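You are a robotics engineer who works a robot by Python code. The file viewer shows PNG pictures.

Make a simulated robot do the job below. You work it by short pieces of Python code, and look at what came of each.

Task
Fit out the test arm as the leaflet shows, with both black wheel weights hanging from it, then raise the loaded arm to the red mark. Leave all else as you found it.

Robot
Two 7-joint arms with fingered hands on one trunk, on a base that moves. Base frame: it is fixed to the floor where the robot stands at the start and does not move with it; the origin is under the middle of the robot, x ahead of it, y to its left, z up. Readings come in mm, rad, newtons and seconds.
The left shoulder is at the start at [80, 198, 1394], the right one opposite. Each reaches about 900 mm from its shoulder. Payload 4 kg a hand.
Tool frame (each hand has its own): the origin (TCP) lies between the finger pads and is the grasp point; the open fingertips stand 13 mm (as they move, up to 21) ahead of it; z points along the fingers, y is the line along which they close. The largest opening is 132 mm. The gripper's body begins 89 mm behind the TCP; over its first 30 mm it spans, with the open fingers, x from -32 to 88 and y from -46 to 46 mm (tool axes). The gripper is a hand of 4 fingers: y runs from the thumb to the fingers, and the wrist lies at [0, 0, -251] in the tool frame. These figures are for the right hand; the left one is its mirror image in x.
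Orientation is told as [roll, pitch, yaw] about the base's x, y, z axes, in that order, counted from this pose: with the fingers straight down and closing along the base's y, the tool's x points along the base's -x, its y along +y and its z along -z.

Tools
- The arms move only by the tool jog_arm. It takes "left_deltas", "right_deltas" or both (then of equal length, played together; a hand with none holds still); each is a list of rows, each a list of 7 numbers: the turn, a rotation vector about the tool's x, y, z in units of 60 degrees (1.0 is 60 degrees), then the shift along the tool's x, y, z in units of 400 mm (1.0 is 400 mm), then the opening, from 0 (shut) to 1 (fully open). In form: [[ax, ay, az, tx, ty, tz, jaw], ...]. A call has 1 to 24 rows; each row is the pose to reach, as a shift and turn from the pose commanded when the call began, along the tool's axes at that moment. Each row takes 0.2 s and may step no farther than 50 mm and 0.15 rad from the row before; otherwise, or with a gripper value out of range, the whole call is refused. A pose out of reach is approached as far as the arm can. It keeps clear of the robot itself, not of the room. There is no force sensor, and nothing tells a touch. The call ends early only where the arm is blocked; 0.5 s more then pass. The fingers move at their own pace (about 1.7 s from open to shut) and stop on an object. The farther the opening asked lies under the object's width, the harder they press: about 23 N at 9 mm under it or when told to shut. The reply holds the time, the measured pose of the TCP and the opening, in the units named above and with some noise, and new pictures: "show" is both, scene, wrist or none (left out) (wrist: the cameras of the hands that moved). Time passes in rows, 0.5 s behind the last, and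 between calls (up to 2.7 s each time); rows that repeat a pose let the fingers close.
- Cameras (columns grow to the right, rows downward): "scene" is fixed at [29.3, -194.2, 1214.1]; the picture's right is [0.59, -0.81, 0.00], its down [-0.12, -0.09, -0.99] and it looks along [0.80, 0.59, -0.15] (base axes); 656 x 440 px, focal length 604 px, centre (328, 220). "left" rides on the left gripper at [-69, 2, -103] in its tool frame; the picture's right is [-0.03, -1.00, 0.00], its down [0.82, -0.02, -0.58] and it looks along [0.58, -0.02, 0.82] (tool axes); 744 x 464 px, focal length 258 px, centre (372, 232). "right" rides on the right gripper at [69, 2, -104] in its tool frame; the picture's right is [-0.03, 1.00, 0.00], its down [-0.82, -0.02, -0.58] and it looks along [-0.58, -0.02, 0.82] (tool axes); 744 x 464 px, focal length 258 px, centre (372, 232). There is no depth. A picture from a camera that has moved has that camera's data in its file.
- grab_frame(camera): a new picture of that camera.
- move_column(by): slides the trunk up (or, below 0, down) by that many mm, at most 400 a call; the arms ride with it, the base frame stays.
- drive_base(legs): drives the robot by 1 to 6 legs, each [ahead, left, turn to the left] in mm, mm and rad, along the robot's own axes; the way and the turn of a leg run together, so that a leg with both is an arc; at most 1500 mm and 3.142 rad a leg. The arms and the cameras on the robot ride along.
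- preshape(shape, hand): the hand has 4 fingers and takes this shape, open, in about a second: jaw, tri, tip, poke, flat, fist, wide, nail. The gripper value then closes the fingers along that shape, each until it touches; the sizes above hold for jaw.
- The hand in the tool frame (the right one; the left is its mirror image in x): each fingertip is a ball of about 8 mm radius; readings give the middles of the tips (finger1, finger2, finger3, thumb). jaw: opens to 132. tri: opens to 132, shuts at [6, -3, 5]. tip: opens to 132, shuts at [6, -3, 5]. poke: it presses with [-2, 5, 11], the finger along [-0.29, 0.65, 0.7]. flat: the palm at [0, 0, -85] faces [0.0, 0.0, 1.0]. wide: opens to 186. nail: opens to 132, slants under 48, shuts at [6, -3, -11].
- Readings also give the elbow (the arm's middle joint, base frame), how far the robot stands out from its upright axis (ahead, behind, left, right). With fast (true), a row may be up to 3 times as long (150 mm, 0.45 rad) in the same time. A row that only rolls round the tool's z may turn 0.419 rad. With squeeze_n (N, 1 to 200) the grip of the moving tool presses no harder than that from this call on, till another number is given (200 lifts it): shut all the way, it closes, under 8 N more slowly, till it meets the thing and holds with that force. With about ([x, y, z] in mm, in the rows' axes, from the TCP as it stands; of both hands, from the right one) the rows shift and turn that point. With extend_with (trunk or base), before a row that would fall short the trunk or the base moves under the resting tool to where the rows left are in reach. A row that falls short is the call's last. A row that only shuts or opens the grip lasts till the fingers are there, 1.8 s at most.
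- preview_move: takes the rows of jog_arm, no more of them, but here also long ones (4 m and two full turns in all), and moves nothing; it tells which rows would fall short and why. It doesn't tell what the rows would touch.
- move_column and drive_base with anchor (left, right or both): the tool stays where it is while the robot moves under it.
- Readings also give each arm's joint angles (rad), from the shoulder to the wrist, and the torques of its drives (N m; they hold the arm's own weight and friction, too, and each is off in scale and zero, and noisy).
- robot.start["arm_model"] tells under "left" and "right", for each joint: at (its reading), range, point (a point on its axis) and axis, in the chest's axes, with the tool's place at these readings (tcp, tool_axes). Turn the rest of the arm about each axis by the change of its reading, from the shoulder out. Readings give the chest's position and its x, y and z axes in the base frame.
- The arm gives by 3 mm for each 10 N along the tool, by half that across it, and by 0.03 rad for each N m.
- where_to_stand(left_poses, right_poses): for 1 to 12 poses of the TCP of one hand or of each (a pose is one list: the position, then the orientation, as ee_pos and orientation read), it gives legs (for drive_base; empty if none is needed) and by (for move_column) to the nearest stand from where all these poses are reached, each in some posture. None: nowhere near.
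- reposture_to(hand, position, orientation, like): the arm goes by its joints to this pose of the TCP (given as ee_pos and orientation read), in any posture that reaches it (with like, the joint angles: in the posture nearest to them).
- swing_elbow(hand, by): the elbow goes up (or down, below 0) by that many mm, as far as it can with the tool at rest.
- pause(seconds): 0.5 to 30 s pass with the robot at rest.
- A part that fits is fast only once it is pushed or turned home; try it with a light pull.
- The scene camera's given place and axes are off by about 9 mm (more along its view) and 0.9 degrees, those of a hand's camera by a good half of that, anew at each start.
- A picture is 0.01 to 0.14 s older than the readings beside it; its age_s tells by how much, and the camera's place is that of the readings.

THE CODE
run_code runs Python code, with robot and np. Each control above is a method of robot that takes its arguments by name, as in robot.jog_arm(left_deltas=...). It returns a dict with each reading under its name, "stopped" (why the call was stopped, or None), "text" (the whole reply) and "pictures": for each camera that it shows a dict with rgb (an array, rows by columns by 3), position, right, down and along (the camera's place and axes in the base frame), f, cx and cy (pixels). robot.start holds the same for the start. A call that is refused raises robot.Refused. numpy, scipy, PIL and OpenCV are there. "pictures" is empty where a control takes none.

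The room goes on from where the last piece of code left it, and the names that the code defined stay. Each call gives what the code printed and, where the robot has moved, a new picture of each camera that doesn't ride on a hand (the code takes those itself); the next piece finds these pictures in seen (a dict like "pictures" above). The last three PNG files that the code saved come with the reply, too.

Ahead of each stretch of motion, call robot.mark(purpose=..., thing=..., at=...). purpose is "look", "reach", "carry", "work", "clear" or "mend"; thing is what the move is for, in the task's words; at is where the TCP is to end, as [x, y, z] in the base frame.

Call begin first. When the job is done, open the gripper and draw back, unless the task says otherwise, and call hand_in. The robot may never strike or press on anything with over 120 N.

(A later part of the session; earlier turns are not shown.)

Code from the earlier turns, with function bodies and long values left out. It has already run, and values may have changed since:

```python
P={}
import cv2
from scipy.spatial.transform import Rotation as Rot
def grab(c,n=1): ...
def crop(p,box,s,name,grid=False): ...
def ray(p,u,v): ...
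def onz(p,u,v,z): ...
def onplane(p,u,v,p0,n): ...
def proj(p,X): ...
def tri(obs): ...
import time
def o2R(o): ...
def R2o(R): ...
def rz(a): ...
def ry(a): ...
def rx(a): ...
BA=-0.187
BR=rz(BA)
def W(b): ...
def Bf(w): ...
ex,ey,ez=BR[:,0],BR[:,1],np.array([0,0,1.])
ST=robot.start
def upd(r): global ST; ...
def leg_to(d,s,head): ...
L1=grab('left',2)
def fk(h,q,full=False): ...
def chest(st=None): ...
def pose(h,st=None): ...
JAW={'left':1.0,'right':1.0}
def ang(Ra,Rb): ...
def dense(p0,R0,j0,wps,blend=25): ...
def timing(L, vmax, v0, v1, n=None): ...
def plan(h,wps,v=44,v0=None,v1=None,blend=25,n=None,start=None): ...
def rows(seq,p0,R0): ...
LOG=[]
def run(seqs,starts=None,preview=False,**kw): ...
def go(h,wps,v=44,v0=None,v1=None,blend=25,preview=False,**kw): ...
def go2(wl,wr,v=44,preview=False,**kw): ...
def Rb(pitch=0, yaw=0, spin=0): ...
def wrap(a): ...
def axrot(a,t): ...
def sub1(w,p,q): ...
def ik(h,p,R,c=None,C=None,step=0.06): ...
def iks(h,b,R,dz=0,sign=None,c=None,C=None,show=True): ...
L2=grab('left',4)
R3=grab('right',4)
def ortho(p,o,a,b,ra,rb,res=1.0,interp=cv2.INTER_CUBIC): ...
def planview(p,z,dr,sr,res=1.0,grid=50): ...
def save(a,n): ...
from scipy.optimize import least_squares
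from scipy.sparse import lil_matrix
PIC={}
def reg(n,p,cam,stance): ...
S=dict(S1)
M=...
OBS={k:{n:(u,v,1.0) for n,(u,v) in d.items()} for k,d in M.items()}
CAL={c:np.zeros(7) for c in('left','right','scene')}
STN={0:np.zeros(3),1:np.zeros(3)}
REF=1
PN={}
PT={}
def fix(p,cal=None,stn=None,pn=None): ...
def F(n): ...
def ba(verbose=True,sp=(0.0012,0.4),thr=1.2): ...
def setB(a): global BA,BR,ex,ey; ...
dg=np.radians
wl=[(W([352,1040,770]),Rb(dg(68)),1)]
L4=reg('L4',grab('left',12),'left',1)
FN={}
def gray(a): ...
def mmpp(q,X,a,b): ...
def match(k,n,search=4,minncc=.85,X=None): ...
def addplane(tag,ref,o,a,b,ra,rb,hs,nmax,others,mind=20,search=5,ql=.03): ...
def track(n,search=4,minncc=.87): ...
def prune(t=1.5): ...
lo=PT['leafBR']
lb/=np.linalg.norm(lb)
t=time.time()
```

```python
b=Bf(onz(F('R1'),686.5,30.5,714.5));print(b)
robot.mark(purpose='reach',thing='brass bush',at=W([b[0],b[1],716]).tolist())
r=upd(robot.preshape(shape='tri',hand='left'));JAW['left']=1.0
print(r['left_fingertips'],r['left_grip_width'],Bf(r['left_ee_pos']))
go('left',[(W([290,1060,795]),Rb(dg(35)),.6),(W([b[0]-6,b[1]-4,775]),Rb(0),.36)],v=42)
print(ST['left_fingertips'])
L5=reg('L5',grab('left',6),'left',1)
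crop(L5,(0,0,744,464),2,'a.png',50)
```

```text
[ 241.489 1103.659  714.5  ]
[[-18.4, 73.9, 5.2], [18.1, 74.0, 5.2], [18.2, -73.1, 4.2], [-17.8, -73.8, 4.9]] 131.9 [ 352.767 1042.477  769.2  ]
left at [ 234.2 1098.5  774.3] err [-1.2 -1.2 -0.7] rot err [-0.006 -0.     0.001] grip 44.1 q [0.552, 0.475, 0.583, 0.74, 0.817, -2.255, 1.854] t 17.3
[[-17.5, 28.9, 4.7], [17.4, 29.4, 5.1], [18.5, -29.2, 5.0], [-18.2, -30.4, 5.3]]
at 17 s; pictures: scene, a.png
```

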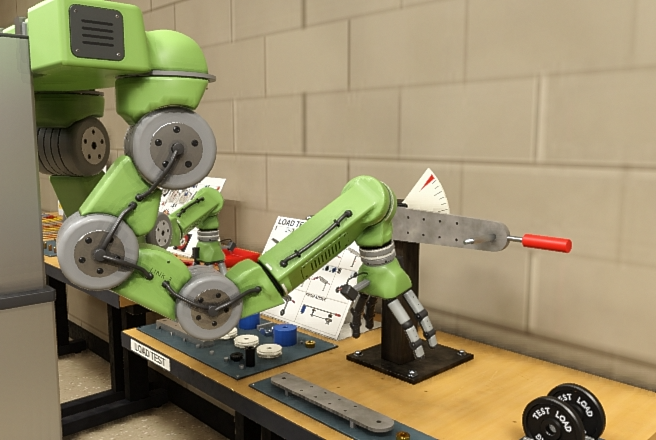

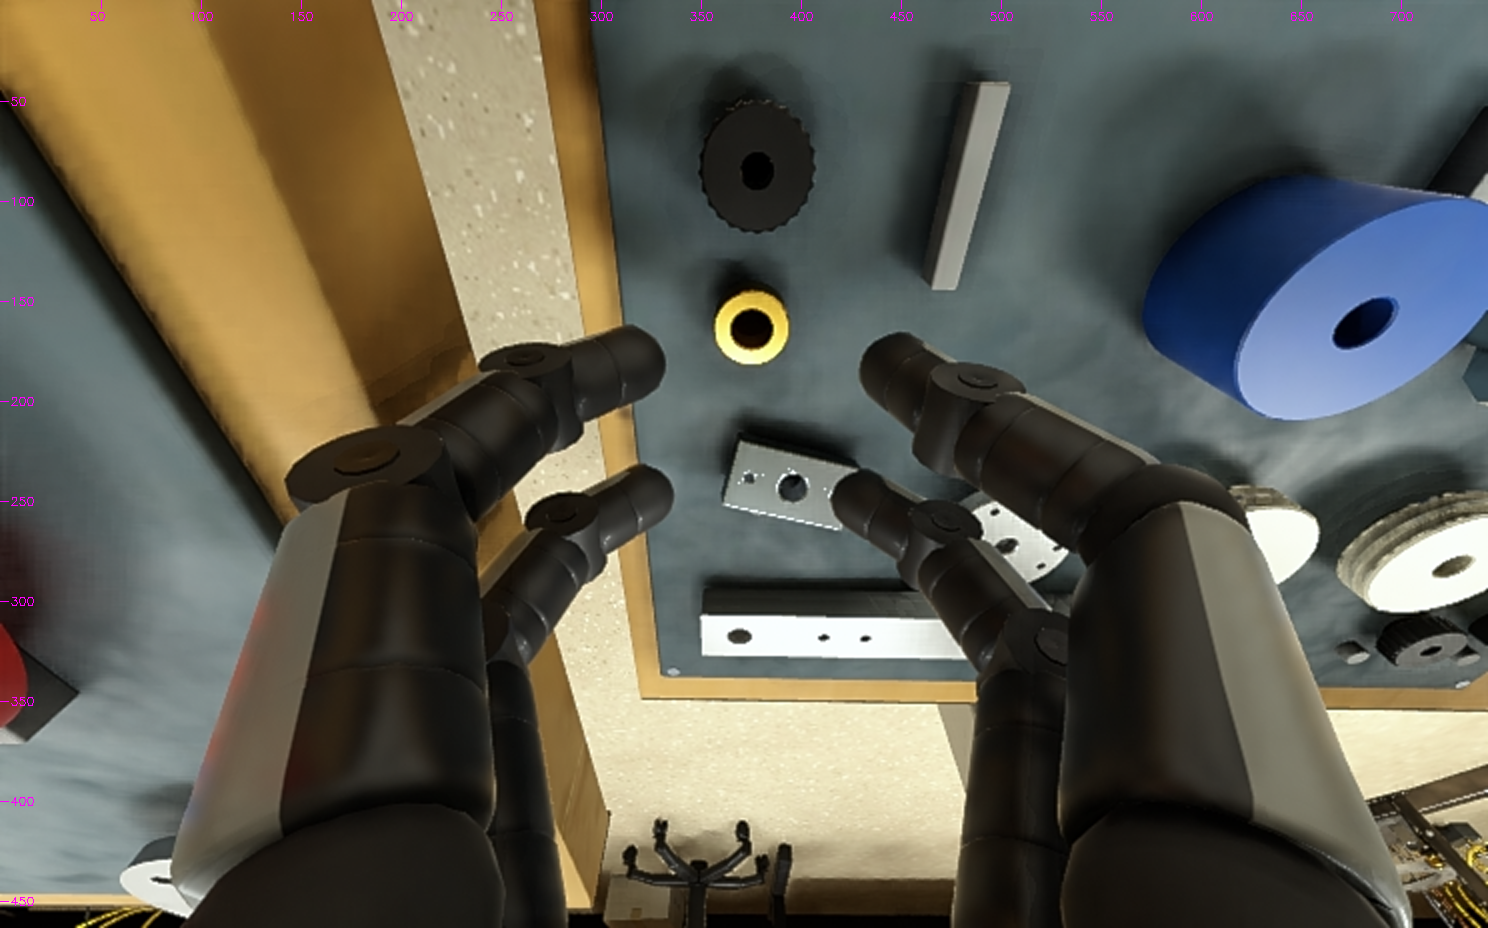

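```python
from scipy.ndimage import map_coordinates,gaussian_filter1d
def basis(n):
    n=np.array(n,float)/np.linalg.norm(n);a=np.cross(ey,n) if abs(n@ey)<.9 else np.cross(ez,n);a/=np.linalg.norm(a);return a,np.cross(n,a),n
def samp(q,X):
    uv=proj(q,X);return np.stack([map_coordinates(q['rgb'][...,c].astype(float),[uv[...,1],uv[...,0]],order=3 if uv[...,0].size<2e4 else 1,mode='nearest') for c in range(3)],-1)
def fitcircle(q,X,n,r,w=2.0,pol=0,arcs=None,fixr=False,its=3,show=None):
    """circle in the plane through X; pol +1: brighter outside, -1: darker outside, 0: any colour step. arcs in degrees in the picture (0 right, 90 down)"""
    a,b,n=basis(n);X=np.array(X,float);th=np.linspace(0,2*np.pi,72,endpoint=False)
    for it in range(its):
        D=np.cos(th)[:,None]*a+np.sin(th)[:,None]*b
        keep=np.ones(len(th),bool)
        if arcs:
            du=proj(q,X+r*D)-proj(q,X);ph=np.degrees(np.arctan2(du[:,1],du[:,0]));keep=np.any([((ph-lo)%360)<=(hi-lo) for lo,hi in arcs],0)
        D=D[keep];t=np.linspace(max(r-w,.3),r+w,41);I=samp(q,X+D[:,None]*t[None,:,None]);G=gaussian_filter1d(I,2,axis=1,order=1,mode='nearest')
        g=np.linalg.norm(G,axis=2) if pol==0 else pol*G.mean(2)
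        i=g[:,1:-1].argmax(1)+1;k=np.arange(len(D));y0,y1,y2=g[k,i-1],g[k,i],g[k,i+1];ok=(y1>=y0)&(y1>=y2)&(y1>0)
        rr=t[i]+np.clip(.5*(y0-y2)/np.minimum(y0-2*y1+y2,-1e-9),-1,1)*(t[1]-t[0]);P2=np.stack([rr*(D@a),rr*(D@b)],1)[ok];wt=np.clip(y1[ok]/np.median(y1[ok]),0,1)
        f=lambda x:(np.hypot(P2[:,0]-x[0],P2[:,1]-x[1])-(r if fixr else x[2]))*wt
        s=least_squares(f,[0,0,r],loss='cauchy',f_scale=.2);E=X+P2[:,:1]*a+P2[:,1:]*b
        X=X+s.x[0]*a+s.x[1]*b; r=r if fixr else s.x[2]; w=max(w*.7,1.0)
    if show is not None: show.append((q,X,a,b,r,E))
    return X,r,np.median(abs(s.fun))
def montage(show,name,size=300,cols=5):
    ims=[]
    for q,X,a,b,r,E in show:
        th=np.linspace(0,2*np.pi,40);c=proj(q,X+r*(np.cos(th)[:,None]*a+np.sin(th)[:,None]*b));u=proj(q,X);h=max(abs(c-u).max()*1.7,8);s=size/(2*h)
        Mx=np.array([[s,0,size/2-s*u[0]],[0,s,size/2-s*u[1]]]);im=cv2.warpAffine(q['rgb'],Mx,(size,size),flags=cv2.INTER_CUBIC)
        im=(255*(im/255.)**.7).astype(np.uint8)
        for p in c: cv2.circle(im,tuple(((p-u)*s+size/2).round().astype(int).tolist()),1,(0,255,0),-1)
        if E is not None:
            for p in proj(q,E): cv2.circle(im,tuple(((p-u)*s+size/2).round().astype(int).tolist()),0,(255,0,0),-1)
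        ims.append(im)
    cols=min(cols,len(ims))
    while len(ims)%cols: ims.append(np.zeros_like(ims[0]))
    save(np.vstack([np.hstack(ims[i:i+cols]) for i in range(0,len(ims),cols)]),name)
def obsc(k,n,uv,z,r,show,nrm=ez,wgt=1.0,**kw):
    q=F(n);X0=onplane(q,*uv,W([0,0,z]) if np.isscalar(z) else z,nrm);X,rr,e=fitcircle(q,X0,nrm,r,show=show,**kw)
    OBS.setdefault(k,{})[n]=(*proj(q,X),wgt);print(k,n,Bf(X).round(1),'r %.2f e %.2f'%(rr,e));return X
sh=[]
obsc('bush3','L5',(375.7,164),714.5,12,sh,pol=-1);obsc('bush3i','L5',(375.7,164),714.5,6.5,sh,pol=1);del OBS['bush3i']
obsc('bush3','R1',(686,30),714.5,12,sh,pol=-1,arcs=[(-120,60)],fixr=True,wgt=2)
obsc('blue1','L5',(682.7,161.3),744.7,6.5,sh,pol=1);obsc('blue1','L3',(320.3,400.6),744.7,6.5,sh,pol=1);obsc('blue1','R1',(591.8,48.3),744.7,6.5,sh,pol=1,w=3)
obsc('hang0','L5',(369.5,318),724,6.3,sh,pol=1);obsc('hang0','L1',(245.7,70.7),724,6.3,sh,pol=1)
obsc('hang1','L5',(411.5,318.5),724,2.5,sh,pol=1);obsc('hang1','L1',(279,71),724,2.5,sh,pol=1)
obsc('hang2','L5',(432.7,319),724,2.5,sh,pol=1);obsc('hang2','L1',(296,71.3),724,2.5,sh,pol=1)
obsc('nut3','L5',(378.5,85.5),717,4,sh,pol=1);obsc('nut3','R1',(672.5,63.5),717,4,sh,pol=1,w=3,wgt=2)
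obsc('nut3o','L5',(378.5,85.5),717,14.5,sh,pol=1);del OBS['nut3o']
montage(sh,'a.png',260)
OBS['m2FL']={'L5':(336.4,335.6,1),'L1':(234.9,116.5,1)};OBS['m2FR']['L5']=(731.3,342.2,1.5)
OBS['bar1a']={'L5':(483.3,41,1.5),'L4':(380.2,352.8,1.5)}
del OBS['bar1a'];OBS['bar1l']={'L5':(483.3,41,1.5),'L4':(365.2,352.8,1.5)};OBS['bar1r']={'L5':(504.8,41,1.5),'L4':(380.2,352.8,1.5)}
ba()
for k in ['bush3','blue1','hang0','hang1','hang2','nut3','m2FL','m2FR','bar1l','bar1r']: print(k,Bf(PT[k]).round(1))
```

```text
bush3 L5 [ 238.5 1101.9  714.5] r 11.79 e 0.08
bush3i L5 [ 238.6 1101.9  714.5] r 6.90 e 0.05
bush3 R1 [ 240.3 1104.2  714.5] r 12.00 e 0.17
blue1 L5 [256.3 945.3 744.7] r 6.81 e 0.09
blue1 L3 [257.8 945.3 744.7] r 6.58 e 0.12
blue1 R1 [257.3 946.7 744.7] r 6.36 e 0.15
hang0 L5 [  92.9 1102.1  724. ] r 5.69 e 0.09
hang0 L1 [  91.7 1101.   724. ] r 5.92 e 0.09
hang1 L5 [  93.3 1062.7  724. ] r 2.49 e 0.10
hang1 L1 [  91.7 1061.   724. ] r 2.68 e 0.06
hang2 L5 [  93.  1042.9  724. ] r 2.28 e 0.09
hang2 L1 [  91.8 1041.1  724. ] r 2.61 e 0.05
nut3 L5 [ 283.2 1102.2  717. ] r 4.46 e 0.04
nut3 R1 [ 284.3 1105.4  717. ] r 4.27 e 0.13
nut3o L5 [ 283.1 1102.2  717. ] r 15.15 e 0.11
left rot mrad [-6.4 -1.4 -5.8] t [-3.37  0.73  5.21] df 0.0005 sd [1.6 1.4 1.3] [2.4  0.91 0.52]
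right rot mrad [ 6.4 -7.5 -4.4] t [-3.41 -0.33  3.56] df 0.0007 sd [1.9 1.6 1.4] [2.37 0.97 0.94]
scene rot mrad [ 9.4 -6.4 -2.3] t [ 4.96 -1.47  2.18] df 0.0003 sd [2.8 2.5 2.3] [3.36 3.53 3.49]
stances {0: array([-2.118, -1.971,  0.004])}
L1 8 med 0.15 pn [ 0.6  0.6 -1.1] [-0.2  0.2 -0. ] []
L2 144 med 0.08 pn [-0.4 -1.2 -0.8] [ 0.1 -0.3  0.3] []
L3 141 med 0.06 pn [ 1.1  0.6 -0.1] [-0.2  0.3 -0.2] []
L4 43 med 0.05 pn [-0.9  0.5  1.3] [ 0.2  0.1 -0.3] []
L5 10 med 0.06 pn [-0.4 -0.3  0.6] [ 0.1 -0.2  0.1] []
R0 12 med 0.34 pn [-0.7  0.5  0. ] [-0.  -0.  -0.1] []
R1 106 med 0.08 pn [-0.1  0.3 -0.2] [-0.2  0.1 -0.2] [('lg28', np.float64(2.2))]
R2 81 med 0.11 pn [-0.8  0.7 -0.4] [ 0.  -0.3 -0.1] []
R3 22 med 0.10 pn [ 1.3 -1.4  0.8] [0.1 0.2 0.5] []
S 21 med 0.28 pn [ 0.  -0.1  0.1] [ 0. -0.  0.] []
bush3 [ 238.7 1101.6  716.9]
blue1 [256.  945.2 745.9]
hang0 [  90.7 1101.8  723.9]
hang1 [  90.6 1061.8  723.4]
hang2 [  90.6 1041.8  723.6]
nut3 [ 283.1 1101.9  720.5]
m2FL [  35.9 1137.4  708.3]
m2FR [ 35.2 682.7 706.9]
bar1l [ 303.7 1047.4  706.5]
bar1r [ 303.5 1039.   713.4]
at 17 s; pictures: a.png
```

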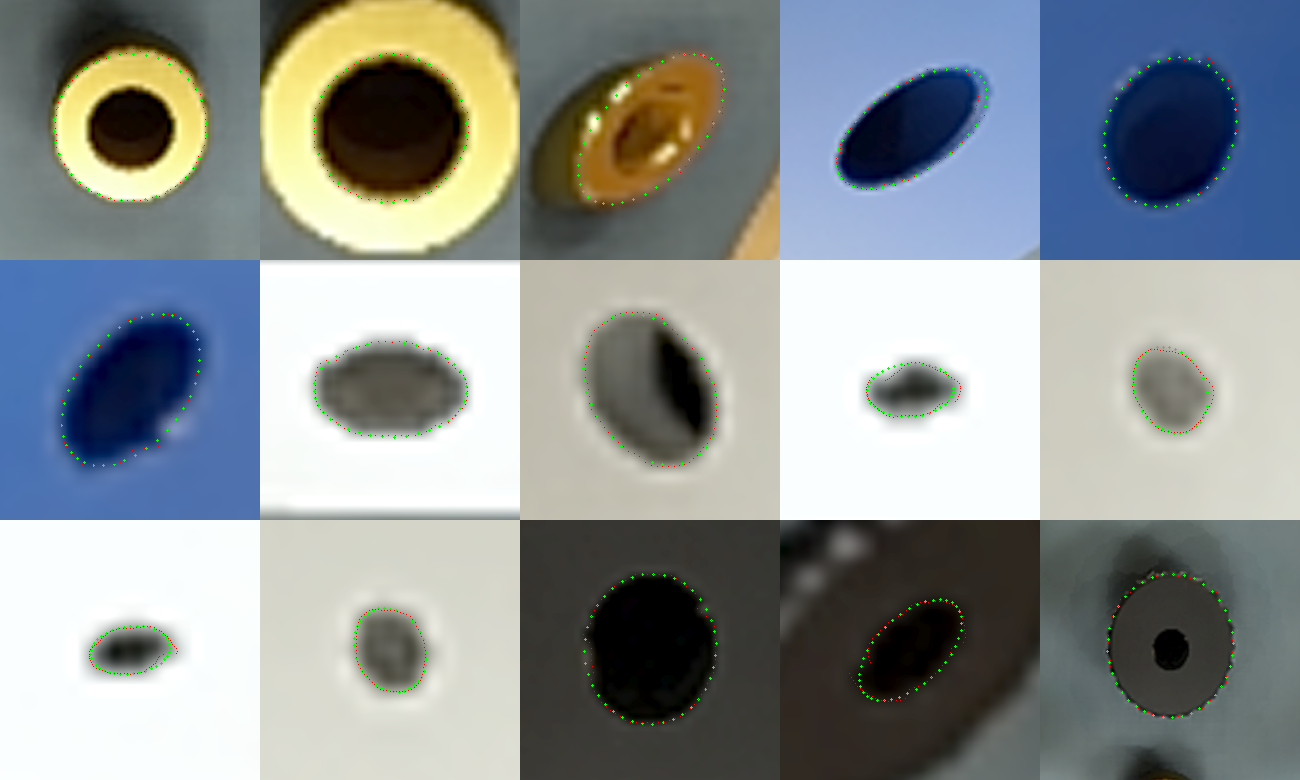

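```python
ba(sp=(0.0001,0.03))
def camR(p): return np.stack([p['right'],p['down'],p['along']],1)
for h,p,st in [('left',P['left'],robot.start),('left',L1,None),('left',L5,ST),('right',P['right'],robot.start),('right',grab('right'),ST)]:
    if st is None: continue
    t,R=pose(h,st); print(h,R.T@(p['position']-t),Rot.from_matrix(R.T@camR(p)).as_rotvec())
for i in range(3):
    p=robot.grab_frame(camera='left')['pictures']['left'];print(p['position'],p['right']*1000,p['along']*1000,p['age_s'])
print(L5['position'],L5['right']*1000)
```

```text
left rot mrad [-3.7 -0.3 -8. ] t [0.45 1.29 4.82] df 0.0034 sd [0.5 0.6 0.5] [2.31 0.57 0.26]
right rot mrad [  3.4 -10.4  -5.5] t [-6.23 -1.11  2.92] df -0.0003 sd [0.9 0.7 0.4] [2.32 0.59 0.54]
scene rot mrad [ 9.6 -3.7 -5.5] t [ 3.37 -1.33 -0.95] df 0.0001 sd [2.4 2.  1.4] [3.12 3.27 3.24]
stances {0: array([-3.274, -1.875, -0.001])}
L1 8 med 0.21 pn [ 0.  0. -0.] [-0.  0. -0.] []
L2 144 med 0.18 pn [-0.1 -0.2 -0.1] [ 0. -0.  0.] []
L3 141 med 0.11 pn [0.2 0.2 0.1] [-0.   0.1 -0.1] []
L4 43 med 0.15 pn [-0.1 -0.   0. ] [ 0. -0.  0.] []
L5 10 med 0.19 pn [-0. -0.  0.] [ 0. -0.  0.] []
R0 12 med 0.41 pn [-0.  0.  0.] [-0. -0. -0.] []
R1 106 med 0.18 pn [0.1 0.1 0.1] [-0.  0. -0.] [('lg28', np.float64(2.1)), ('bush3', np.float64(1.5))]
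R2 81 med 0.18 pn [-0.2  0.1 -0.1] [-0. -0. -0.] [('m1BL', np.float64(1.5))]
R3 22 med 0.79 pn [ 0.1 -0.2  0.1] [0. 0. 0.] [('lf26', np.float64(1.3)), ('lh12', np.float64(1.3)), ('lh35', np.float64(1.3))]
S 21 med 0.35 pn [ 0. -0.  0.] [ 0. -0.  0.] []
left [ -69.296    1.078 -102.867] [-0.476  0.492 -1.538]
left [ -68.606    3.549 -103.923] [-0.48   0.488 -1.54 ]
right [  69.596    1.33  -104.97 ] [-0.476 -0.49   1.54 ]
right [  69.13     2.242 -102.753] [-0.478 -0.489  1.542]
[1239.7 1058.4  878.2] [-148.8 -988.9    3.6] [-572.    83.1 -816. ] 0.037
[1239.7 1058.4  878.2] [-148.8 -988.9    3.6] [-572.    83.1 -816. ] 0.037
[1239.7 1058.4  878.2] [-148.8 -988.9    3.6] [-572.    83.1 -816. ] 0.037
[1239.7 1058.4  878.2] [-148.8 -988.9    3.6]
at 17 s; pictures: none, as the robot has not moved
```

```python
MNT={'left':(np.array([-69.0,2.1,-103.4]),Rot.from_rotvec([-0.4775,0.4897,-1.540]).as_matrix()),'right':(np.array([69.2,1.9,-103.7]),Rot.from_rotvec([-0.4775,-0.4897,1.540]).as_matrix())}
def toolcam(p,cal=None):
    """the picture's camera in the tool frame"""
    t,R=MNT[p['cam']]; q=dict(p);q.update(position=t,right=R[:,0],down=R[:,1],along=R[:,2],stance=None,name=None)
    return fix(q,cal,None,np.zeros(6))
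def toolpose(p):
    """tool pose in the world from the (refined) picture"""
    q=fix(p);c=toolcam(p);R=camR(q)@camR(c).T;return q['position']-R@c['position'],R
TIPS=[]
def fittip(p,X,arcs,sh,w=3):
    c=toolcam(p);X=np.array(X,float);n=X-c['position'];Y,r,e=fitcircle(c,X,n,8.0,w=w,pol=1,arcs=arcs,show=sh,its=4)
    Y2,_,e=fitcircle(c,Y,n,8.02,w=1,pol=1,arcs=arcs,fixr=True)
    TIPS.append((p['cam'],X,proj(c,Y2)));print(p['cam'],X,(Y2-X).round(2),'r %.2f'%r)
ba(False)
sh=[]
fittip(L5,[-18,29.7,5],[(-100,70)],sh);fittip(L5,[18,29.7,5],[(-100,70)],sh);fittip(L5,[-18,-29.7,5],[(110,280)],sh);fittip(L5,[18,-29.7,5],[(110,270)],sh)
for X,a in (([-18,74,5],[(-130,20)]),([18,74,5],[(-130,20)]),([-18,-74,5],[(160,310)]),([18,-74,5],[(160,310)])): fittip(L2,X,a,sh)
for X,a in (([18,-74,5],[(-130,20)]),([-18,-74,5],[(-130,20)]),([18,74,5],[(160,310)]),([-18,74,5],[(160,310)])): fittip(R3,X,a,sh)
montage(sh,'a.png',300,4)
```

```text
left [-18.   29.7   5. ] [ 1.15  0.03 -0.53] r 8.04
left [18.  29.7  5. ] [ 1.79 -0.06 -1.41] r 8.10
left [-18.  -29.7   5. ] [ 1.1   0.54 -0.32] r 8.16
left [ 18.  -29.7   5. ] [ 2.05  2.17 -0.9 ] r 7.72
left [-18.  74.   5.] [ 0.82  1.56 -1.4 ] r 7.97
left [18. 74.  5.] [ 1.46  1.26 -1.99] r 8.22
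left [-18. -74.   5.] [ 0.96  0.25 -0.24] r 7.98
left [ 18. -74.   5.] [ 1.65  0.52 -0.92] r 8.14
right [ 18. -74.   5.] [0.71 0.53 0.7 ] r 8.13
right [-18. -74.   5.] [-0.55  0.99  0.24] r 8.06
right [18. 74.  5.] [ 1.71  1.94 -0.58] r 8.05
right [-18.  74.   5.] [ 0.59  2.2  -1.09] r 7.75
at 17 s; pictures: a.png
```

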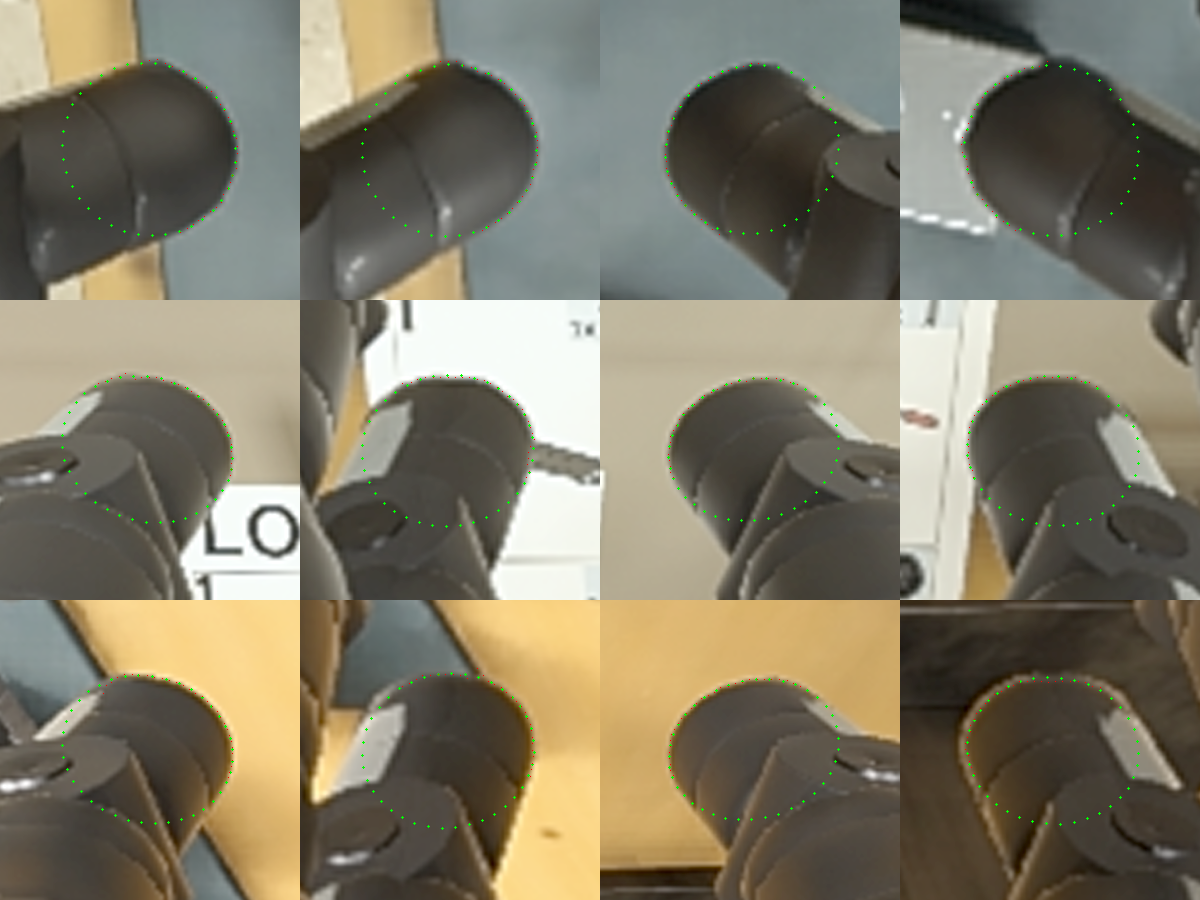

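```python
import scipy.sparse as sps
from scipy.optimize._numdiff import approx_derivative,group_columns
from scipy.sparse.linalg import splu
TIPS=[t+(1.2,) for i,t in enumerate(TIPS) if i not in(3,11)]
def ba(verbose=True,sp=(0.001,0.45),thr=1.2,only=None):
    fs=[k for k in OBS if len(OBS[k])>=2]; ns=sorted({n for k in fs for n in OBS[k]}); cs=list(CAL); ss=[s for s in STN if s!=REF]
    for k in fs:
        if k not in PT: PT[k]=tri([(F(n),o[0],o[1]) for n,o in OBS[k].items()])[0]
    x0=np.r_[np.concatenate([CAL[c] for c in cs]),np.concatenate([STN[s] for s in ss]),np.concatenate([PN.get(n,np.zeros(6)) for n in ns]),np.concatenate([PT[k] for k in fs])]
    i1=7*len(cs);i2=i1+3*len(ss);i3=i2+6*len(ns)
    sig=np.r_[np.concatenate([[.007]*3+[3.5]*3+[.001] if c!='scene' else [.012]*3+[7]*3+[.001] for c in cs]),[3,3,.003]*len(ss),([sp[0]]*3+[sp[1]]*3)*len(ns)]
    by={n:np.array([(j,)+tuple(OBS[k][n]) for j,k in enumerate(fs) if n in OBS[k]]) for n in ns}
    dummy={c:next(p for p in PIC.values() if p['cam']==c) for c in('left','right')}
    def res(x):
        X=x[i3:].reshape(-1,3);out=[x[:i3]/sig]
        for a,n in enumerate(ns):
            p=PIC[n];c=cs.index(p['cam']);s=p['stance']
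            q=fix(p,x[7*c:7*c+7],x[i1+3*ss.index(s):][:3] if s in ss else np.zeros(3),x[i2+6*a:i2+6*a+6])
            o=by[n]; out.append(((proj(q,X[o[:,0].astype(int)])-o[:,1:3])/(0.3*o[:,3:4])).ravel())
        tc={c:toolcam(dummy[c],x[7*cs.index(c):][:7]) for c in dummy}
        for c,Xt,uv,s in TIPS: out.append((proj(tc[c],Xt)-uv)/s)
        return np.concatenate(out)
    m=len(res(x0));Jp=lil_matrix((m,len(x0)),dtype=int);Jp[np.arange(i3),np.arange(i3)]=1;r0=i3
    for a,n in enumerate(ns):
        p=PIC[n];c=cs.index(p['cam']);k=2*len(by[n])
        Jp[r0:r0+k,7*c:7*c+7]=1;Jp[r0:r0+k,i2+6*a:i2+6*a+6]=1
        if p['stance'] in ss: b=i1+3*ss.index(p['stance']);Jp[r0:r0+k,b:b+3]=1
        for t,j in enumerate(by[n][:,0].astype(int)): Jp[r0+2*t:r0+2*t+2,i3+3*j:i3+3*j+3]=1
        r0+=k
    Jp[r0:,:14]=1
    Jp=Jp.tocsr();grp=group_columns(Jp);x=x0.copy();sc=np.r_[sig,np.ones(len(x0)-i3)]
    for it in range(14):
        e=res(x);J=approx_derivative(lambda y:res(y*sc),x/sc,method='2-point',abs_step=1e-5,sparsity=(Jp,grp))
        w=np.ones(m)
        if it>=2: w[i3:]=1/(1+(e[i3:]/2.5)**2)
        H=(J.T@sps.diags(w)@J+1e-4*sps.eye(len(x))).tocsc(); lu=splu(H); dx=-lu.solve(J.T@(w*e)); x=x+dx*sc
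        if it>3 and abs(dx).max()<.02: break
    for a,c in enumerate(cs): CAL[c]=x[7*a:7*a+7].copy()
    for a,s in enumerate(ss): STN[s]=x[i1+3*a:i1+3*a+3].copy()
    for a,n in enumerate(ns): PN[n]=x[i2+6*a:i2+6*a+6].copy()
    for a,k in enumerate(fs): PT[k]=x[i3+3*a:i3+3*a+3].copy()
    E=np.zeros((len(x),i2));E[np.arange(i2),np.arange(i2)]=1; sd=np.sqrt(np.diag(lu.solve(E)[:i2]))*sig[:i2]
    if verbose:
        for a,c in enumerate(cs[:2]): print(c,'rot mrad',(CAL[c][:3]*1e3).round(1),'t',CAL[c][3:6].round(2),'df',CAL[c][6].round(4),'sd',(sd[7*a:7*a+3]*1e3).round(1),sd[7*a+3:7*a+6].round(2))
        print('stances',{s:STN[s].round(4) for s in ss[-3:]})
        for n in (only or ns):
            if n not in by: print(n,'no obs');continue
            q=F(n);o=by[n];e=proj(q,x[i3:].reshape(-1,3)[o[:,0].astype(int)])-o[:,1:3];en=np.linalg.norm(e,axis=1)
            print(n,len(o),'med %.2f'%np.median(en),'pn',(PN[n][:3]*1e3).round(1),PN[n][3:].round(1),[(fs[int(o[t,0])],round(float(en[t]),1)) for t in np.where(en>thr)[0]][:6])
del OBS['bar1l']
ba()
print([ (proj(toolcam(PIC['L5' if c=='left' else 'R3']),X)-uv).round(1).tolist() for c,X,uv,s in TIPS])
for k in ['bush3','bush1','blue1','hang0','nut3','m2FL','m2FR','m2BR','bar1r','spB','spC','spE','h1b','h4t' if 'h4t' in PT else 'h3t','hbig1']: print(k,Bf(PT[k]).round(1))
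tp,tR=toolpose(L5);print('tool',Bf(tp),Bf(pose('left')[0]))
sh=[];print(fitcircle(F('L5'),PT['bush3'],ez,12,pol=-1,show=sh)[1])
crop(L5,(335,125,415,200),12,'a.png')
```

```text
left rot mrad [-6.7 -0.  -4.5] t [-2.66 -0.76  5.94] df 0.0003 sd [1.5 1.1 1. ] [0.27 0.27 0.33]
right rot mrad [ 7.6 -7.7 -3.3] t [-4.98  0.58  4.73] df -0.0003 sd [1.5 1.  1. ] [0.37 0.37 0.46]
stances {0: array([-1.623, -1.125,  0.002])}
L1 8 med 0.09 pn [ 0.5  0.2 -0.7] [-0.1  0.3  0.1] []
L2 144 med 0.08 pn [-0.2 -0.7 -0.6] [ 0.1 -0.4  0.3] []
L3 141 med 0.05 pn [ 1.2  0.9 -0. ] [-0.4  0.4 -0.6] []
L4 42 med 0.04 pn [-0.7  0.4  1.1] [ 0.2  0.2 -0.5] []
L5 9 med 0.02 pn [-0.6 -0.3  0.9] [ 0.4 -0.6  0.3] []
R0 12 med 0.34 pn [-0.8  0.7  0.3] [-0.  -0.  -0.2] []
R1 106 med 0.07 pn [-0.1 -0.4 -0.5] [-0.1  0.2  0.2] [('lg28', 2.3)]
R2 81 med 0.10 pn [-0.6  0.6 -0.4] [ 0.  -0.4 -0.3] []
R3 22 med 0.08 pn [ 1.2 -0.9  0.9] [-0.1  0.5  0.6] []
S 21 med 0.25 pn [ 0. -0.  0.] [ 0. -0.  0.] []
[[-2.4, 0.1], [-2.0, -1.5], [-0.0, 0.3], [1.4, 0.2], [0.8, -1.5], [0.1, 0.6], [0.2, -0.9], [0.8, 0.2], [-0.3, -1.6], [-1.5, 0.7]]
bush3 [ 240.5 1100.3  717.7]
bush1 [ 78.1 262.4 715.2]
blue1 [257.4 944.5 745.6]
hang0 [  91.6 1100.3  722.6]
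nut3 [ 284.4 1100.6  721.2]
m2FL [  36.9 1135.9  707. ]
m2FR [ 36.4 681.8 706.9]
m2BR [321.5 681.6 705.5]
bar1r [ 304.7 1038.5  714.4]
spB [278.3 368.7 700.6]
spC [262.  471.6 700.5]
spE [288.7 658.1 701.2]
h1b [ 303.1  443.2 1015.1]
h3t [ 303.1  363.5 1046.8]
hbig1 [ 303.   573.2 1031.4]
tool [ 234.324 1099.565  775.096] [ 234.249 1098.451  774.3  ]
11.546790558653177
at 17 s; pictures: a.png
```

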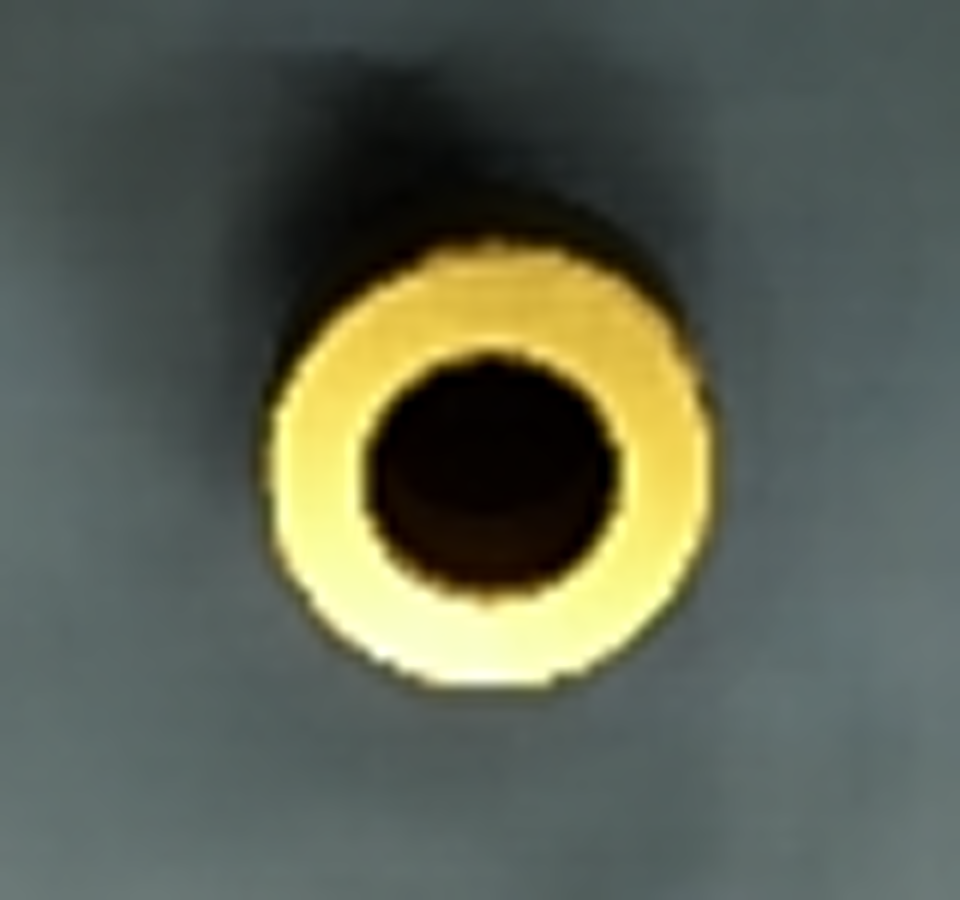

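```python
def line_sz(obs):
    # line parallel to d: intersect rays in the s-z plane
    A=[];b=[]
    for n,u,v in obs:
        q=F(n);o=Bf(q['position'])[1:];d=(ray(q,u,v)@BR)[1:];nn=np.array([-d[1],d[0]])/np.linalg.norm(d);A.append(nn);b.append(nn@o)
    x=np.linalg.lstsq(np.array(A),np.array(b),rcond=None)[0];return x,np.array(A)@x-b
print('top edge',line_sz([('L5',107,0),('L5',185,140),('L4',187,25),('L4',0,208),('L3',0,286),('L1',112,0)]))
print('low edge',line_sz([('L5',186,0),('L5',236,170),('L4',205,100),('L4',0,405),('L3',0,378)]))
c=toolcam(L5)
for nm,u,v in [('PIP',183,228),('PIP out',143,240),('DIP',262,178),('DIP out',240,182),('prox out',110,360),('prox out',86,435)]:
    print(nm,onplane(c,u,v,[-27 if 'P' in nm else -18,0,0],np.array([1.,0,0])).round(1))
```

```text
top edge (array([1155.364,  806.706]), array([-0.387,  3.406,  3.167,  2.007, -4.946, -3.209]))
low edge (array([1166.31 ,  759.288]), array([ 0.061,  0.211,  0.008, -2.141,  1.88 ]))
PIP [-27.   52.1 -44. ]
PIP out [-27.   58.4 -49.3]
DIP [-27.   42.9 -12.5]
DIP out [-27.   49.1 -16.2]
prox out [-18.   51.5 -73.5]
prox out [-18.   45.9 -84.7]
at 17 s; pictures: none, as the robot has not moved
```

```python
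ims=[]
for n in ['L5','L4','L3','L1','R1']:
    im=ortho(F(n),W([0,1162,0]),ex,-ez,(0,500),(-830,-735),.4).copy()
    for z in range(740,830,10):
        Y=int((830-z)/.4);cv2.line(im,(0,Y),(12,Y),(255,0,255),1);cv2.putText(im,str(z),(14,Y+4),0,.35,(255,0,255),1)
        for x in range(100,1250,100): cv2.line(im,(x,Y),(x+4,Y),(255,0,255),1)
    ims.append(im); print(n,Bf(F(n)['position']))
save(np.vstack(ims),'a.png')
```

```text
L5 [ 300.456 1104.736  873.179]
L4 [ 284.672 1047.011  867.403]
L3 [196.184 914.195 957.805]
L1 [ 116.679  949.122 1084.437]
R1 [ 247.594  618.568 1225.72 ]
at 17 s; pictures: a.png
```

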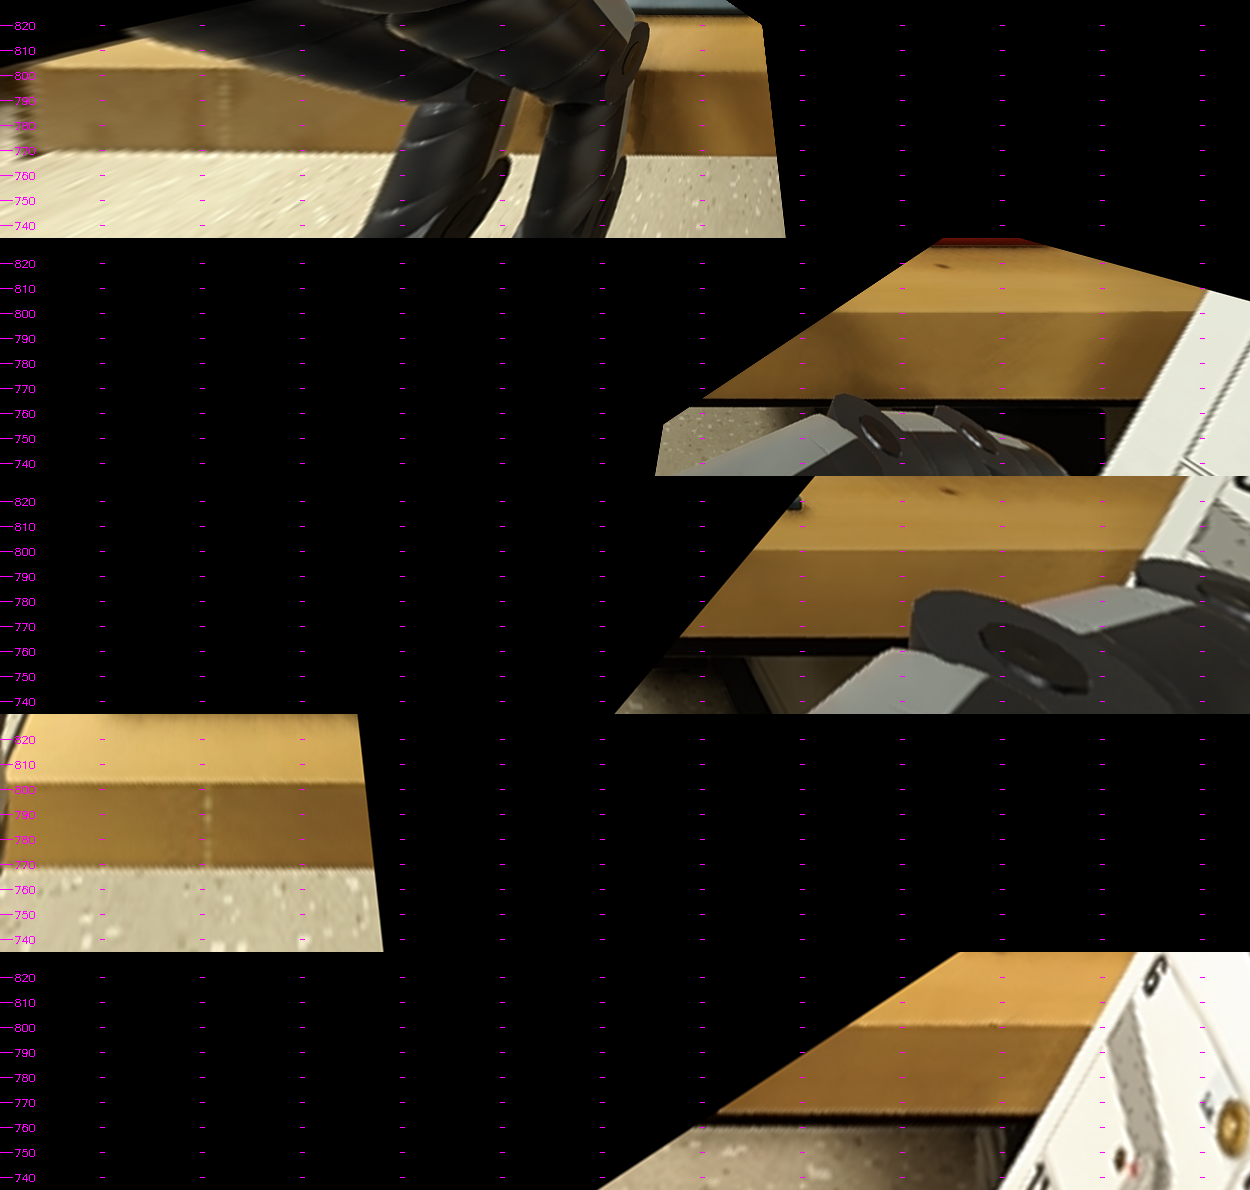

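```python
EST={}
def meas(h,p=None):
    """best reading of the tool pose: from a fitted picture, else mean of ee reading and camera pose"""
    if p is not None and p.get('name') in PN: return toolpose(p)
    p=p or grab(h); t,R=MNT[h]; Rc=camR(p);U,_,Vt=np.linalg.svd(Rc);Rt=U@Vt@R.T; pt=p['position']-Rt@t; p2,R2_=pose(h)
    return (pt+p2)/2,Rot.from_matrix([Rt,R2_]).mean().as_matrix()
def sync(h,p=None):
    m=meas(h,p)
    if h in EST: print('sync',h,(BR.T@(m[0]-EST[h][0])).round(1),(BR.T@Rot.from_matrix(m[1]@EST[h][1].T).as_rotvec()*1e3).round(1))
    EST[h]=m
def run(seqs,preview=False,quiet=False,**kw):
    cur={h:EST[h] for h in seqs}
    N=max(len(s) for s in seqs.values())
    seqs={h:s+[s[-1]]*(N-len(s)) for h,s in seqs.items()}
    if preview:
        idx=sorted(set(np.linspace(0,N-1,min(N,24)).round().astype(int)))
        r=robot.preview_move(**{h+'_deltas':rows([s[i] for i in idx],*cur[h]) for h,s in seqs.items()}); print(N,'rows:',r['text'].split('\n')[0]); return r
    nc=-(-N//24); cuts=np.linspace(0,N,nc+1).round().astype(int)
    for a,b in zip(cuts[:-1],cuts[1:]):
        r=upd(robot.jog_arm(**{h+'_deltas':rows(s[a:b],*cur[h]) for h,s in seqs.items()},show='none',**kw))
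        for h,s in seqs.items(): cur[h]=EST[h]=s[b-1][:2]; JAW[h]=s[b-1][2]
        LOG.append(r)
        if r.get('stopped'):
            print(r['text']); raise RuntimeError('stopped: '+str(r['stopped']))
    if not quiet:
      for h,s in seqs.items():
        p,R=meas(h); print(h,'at',Bf(p).round(1),'err',(BR.T@(p-s[-1][0])).round(1),'rot',(BR.T@Rot.from_matrix(R@s[-1][1].T).as_rotvec()*1e3).round(0),'grip',ST[h+'_grip_width'],'q',np.round(ST[h+'_joint angles'],2),'t',ST['clock'])
    return r
def pl(h,wps,v=44,v0=None,v1=None,blend=25,n=None,after=None):
    if after:
        j=JAW[h];JAW[h]=after[-1][2];s=plan(h,wps,v,v0,v1,blend,n,start=after[-1][:2]);JAW[h]=j;return after+s
    return plan(h,wps,v,v0,v1,blend,n,start=EST[h])
def go(h,wps,v=44,v0=None,v1=None,blend=25,preview=False,**kw): return run({h:pl(h,wps,v,v0,v1,blend)},preview=preview,**kw)
def go2(wl,wr,v=44,preview=False,**kw):
    n=max(len(pl('left',wl,v)),len(pl('right',wr,v)))
    return run({'left':pl('left',wl,v,n=n),'right':pl('right',wr,v,n=n)},preview=preview,**kw)
def hold(seq,j,n=1): return seq+[(seq[-1][0],seq[-1][1],j)]*n
def tips(h): print(h,'tips',ST[h+'_fingertips'],'w',ST[h+'_grip_width'])
NP=[5]
def snap(h,n=6):
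    NP[0]+=1; nm=h[0].upper()+str(NP[0]); p=reg(nm,grab(h,n),h,CURST); p['tips']=np.array(ST[h+'_fingertips']); globals()[nm]=p; print('pic',nm); return p
CURST=1
sync('left',L5);sync('right',R3)
b=Bf(onz(F('L5'),*OBS['bush3']['L5'][:2],716.5));print(b)
robot.mark(purpose='reach',thing='brass bush',at=W([b[0],b[1],717.5]).tolist())
s=pl('left',[(W([b[0],b[1],757]),Rb(0),.14),(W([b[0],b[1],717.5]),Rb(0),.14)],v=14,v1=4,blend=6)
s=[(p,R,.14) for p,R,j in s]
run({'left':s});tips('left')
p=snap('left');crop(p,(250,110,510,300),5,'a.png',20)
```

```text
[ 240.076 1100.286  716.5  ]
left at [ 240.9 1100.7  721. ] err [0.8 0.4 3.5] rot [ 7. -1.  1.] grip 17.6 q [ 0.54  0.55  0.4   0.72  0.68 -2.04  1.73] t 19.1
left tips [[-17.6, 15.9, 4.9], [17.7, 16.9, 5.6], [17.9, -16.2, 5.0], [-17.8, -16.3, 5.1]] w 17.6
pic L6
at 19 s; pictures: scene, a.png
```

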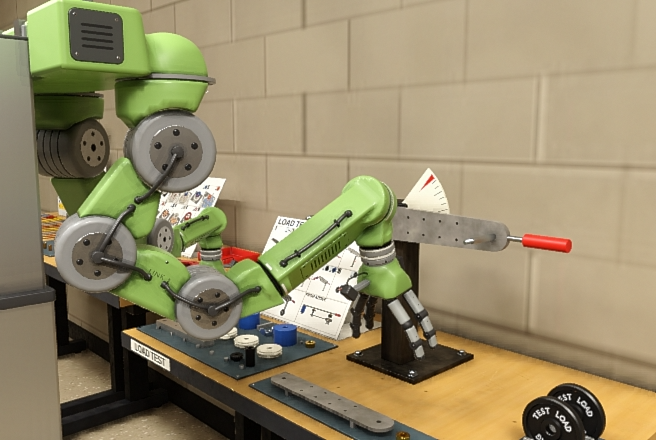

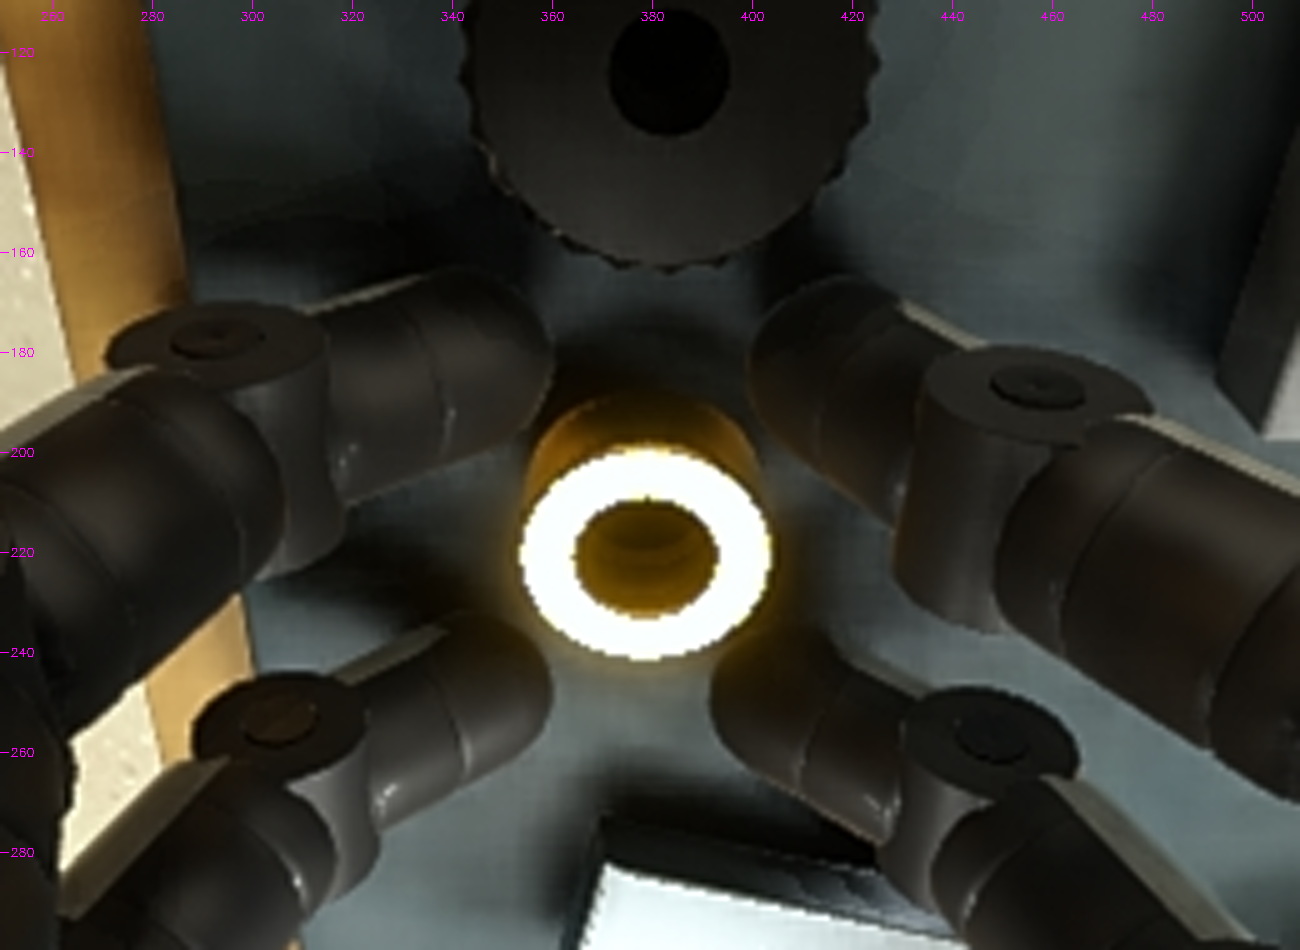

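```python
for r in LOG[-2:]: print(r['left_joint torques'],r['left_joint angles'],Bf(r['left_ee_pos']),r['chest position'])
sh=[]
obsc('bush3','L6',(378.5,220),716.5,11.6,sh,pol=-1)
obsc('nut3','L6',(383,123.5),721,4.3,sh,pol=1,w=1.5)
montage(sh,'a.png')
addplane('ma','L5',W([0,0,706]),ex,ey,(180,330),(940,1135),14,20,['L6','L4'],mind=15,search=3)
ba(only=['L5','L6'])
print(Bf(PT['bush3']),Bf(PT['nut3']),[Bf(PT[k]).round(1) for k in PT if k.startswith('ma')])
print(Bf(toolpose(L6)[0]))
c=toolcam(L6)
for z in(1,2,3,4,5): 
    X,r,e=fitcircle(c,onplane(c,378.5,220,[0,0,z],ez),ez,11.6,pol=-1);print(X,r)
crop(L6,(0,0,744,464),2,'b.png',50)
```

```text
[-0.04, 20.92, 16.76, 9.74, -0.11, 0.17, 0.03] [0.552, 0.475, 0.583, 0.74, 0.817, -2.255, 1.854] [ 234.249 1098.451  774.3  ] [543.9, 699.7, 1195.2]
[-0.26, 19.09, 13.7, 7.36, 0.22, 0.37, 0.08] [0.541, 0.545, 0.403, 0.719, 0.679, -2.042, 1.733] [ 241.937 1100.923  721.   ] [542.8, 698.3, 1191.6]
bush3 L6 [ 238.3 1100.1  716.5] r 11.86 e 0.08
nut3 L6 [ 283.3 1100.6  721. ] r 4.40 e 0.03
ma 1
left rot mrad [-7.2 -0.3 -4.4] t [-2.62 -0.84  5.81] df 0.0003 sd [1.4 1.1 0.9] [0.27 0.27 0.31]
right rot mrad [ 8.2 -7.3 -3.1] t [-5.02  0.66  4.71] df -0.0002 sd [1.5 1.  1. ] [0.38 0.37 0.47]
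stances {0: array([-1.492, -1.129,  0.002])}
L5 10 med 0.07 pn [-0.5 -0.2  1. ] [ 0.1 -0.7  0.4] []
L6 3 med 0.05 pn [-0.1 -0.3 -0. ] [ 0.4 -0.1 -0.3] []
[ 240.532 1100.197  718.764] [ 284.123 1100.541  721.748] [array([ 302.5, 1045.6,  719. ])]
[ 240.332 1100.419  720.74 ]
[-0.793 -0.21   1.   ] 11.464564516747545
[-0.133 -0.259  2.   ] 11.580094222651608
[ 0.527 -0.309  3.   ] 11.69562589807314
[ 1.188 -0.358  4.   ] 11.811156980181552
[ 1.848 -0.407  5.   ] 11.926688488380078
at 19 s; pictures: a.png, b.png
```

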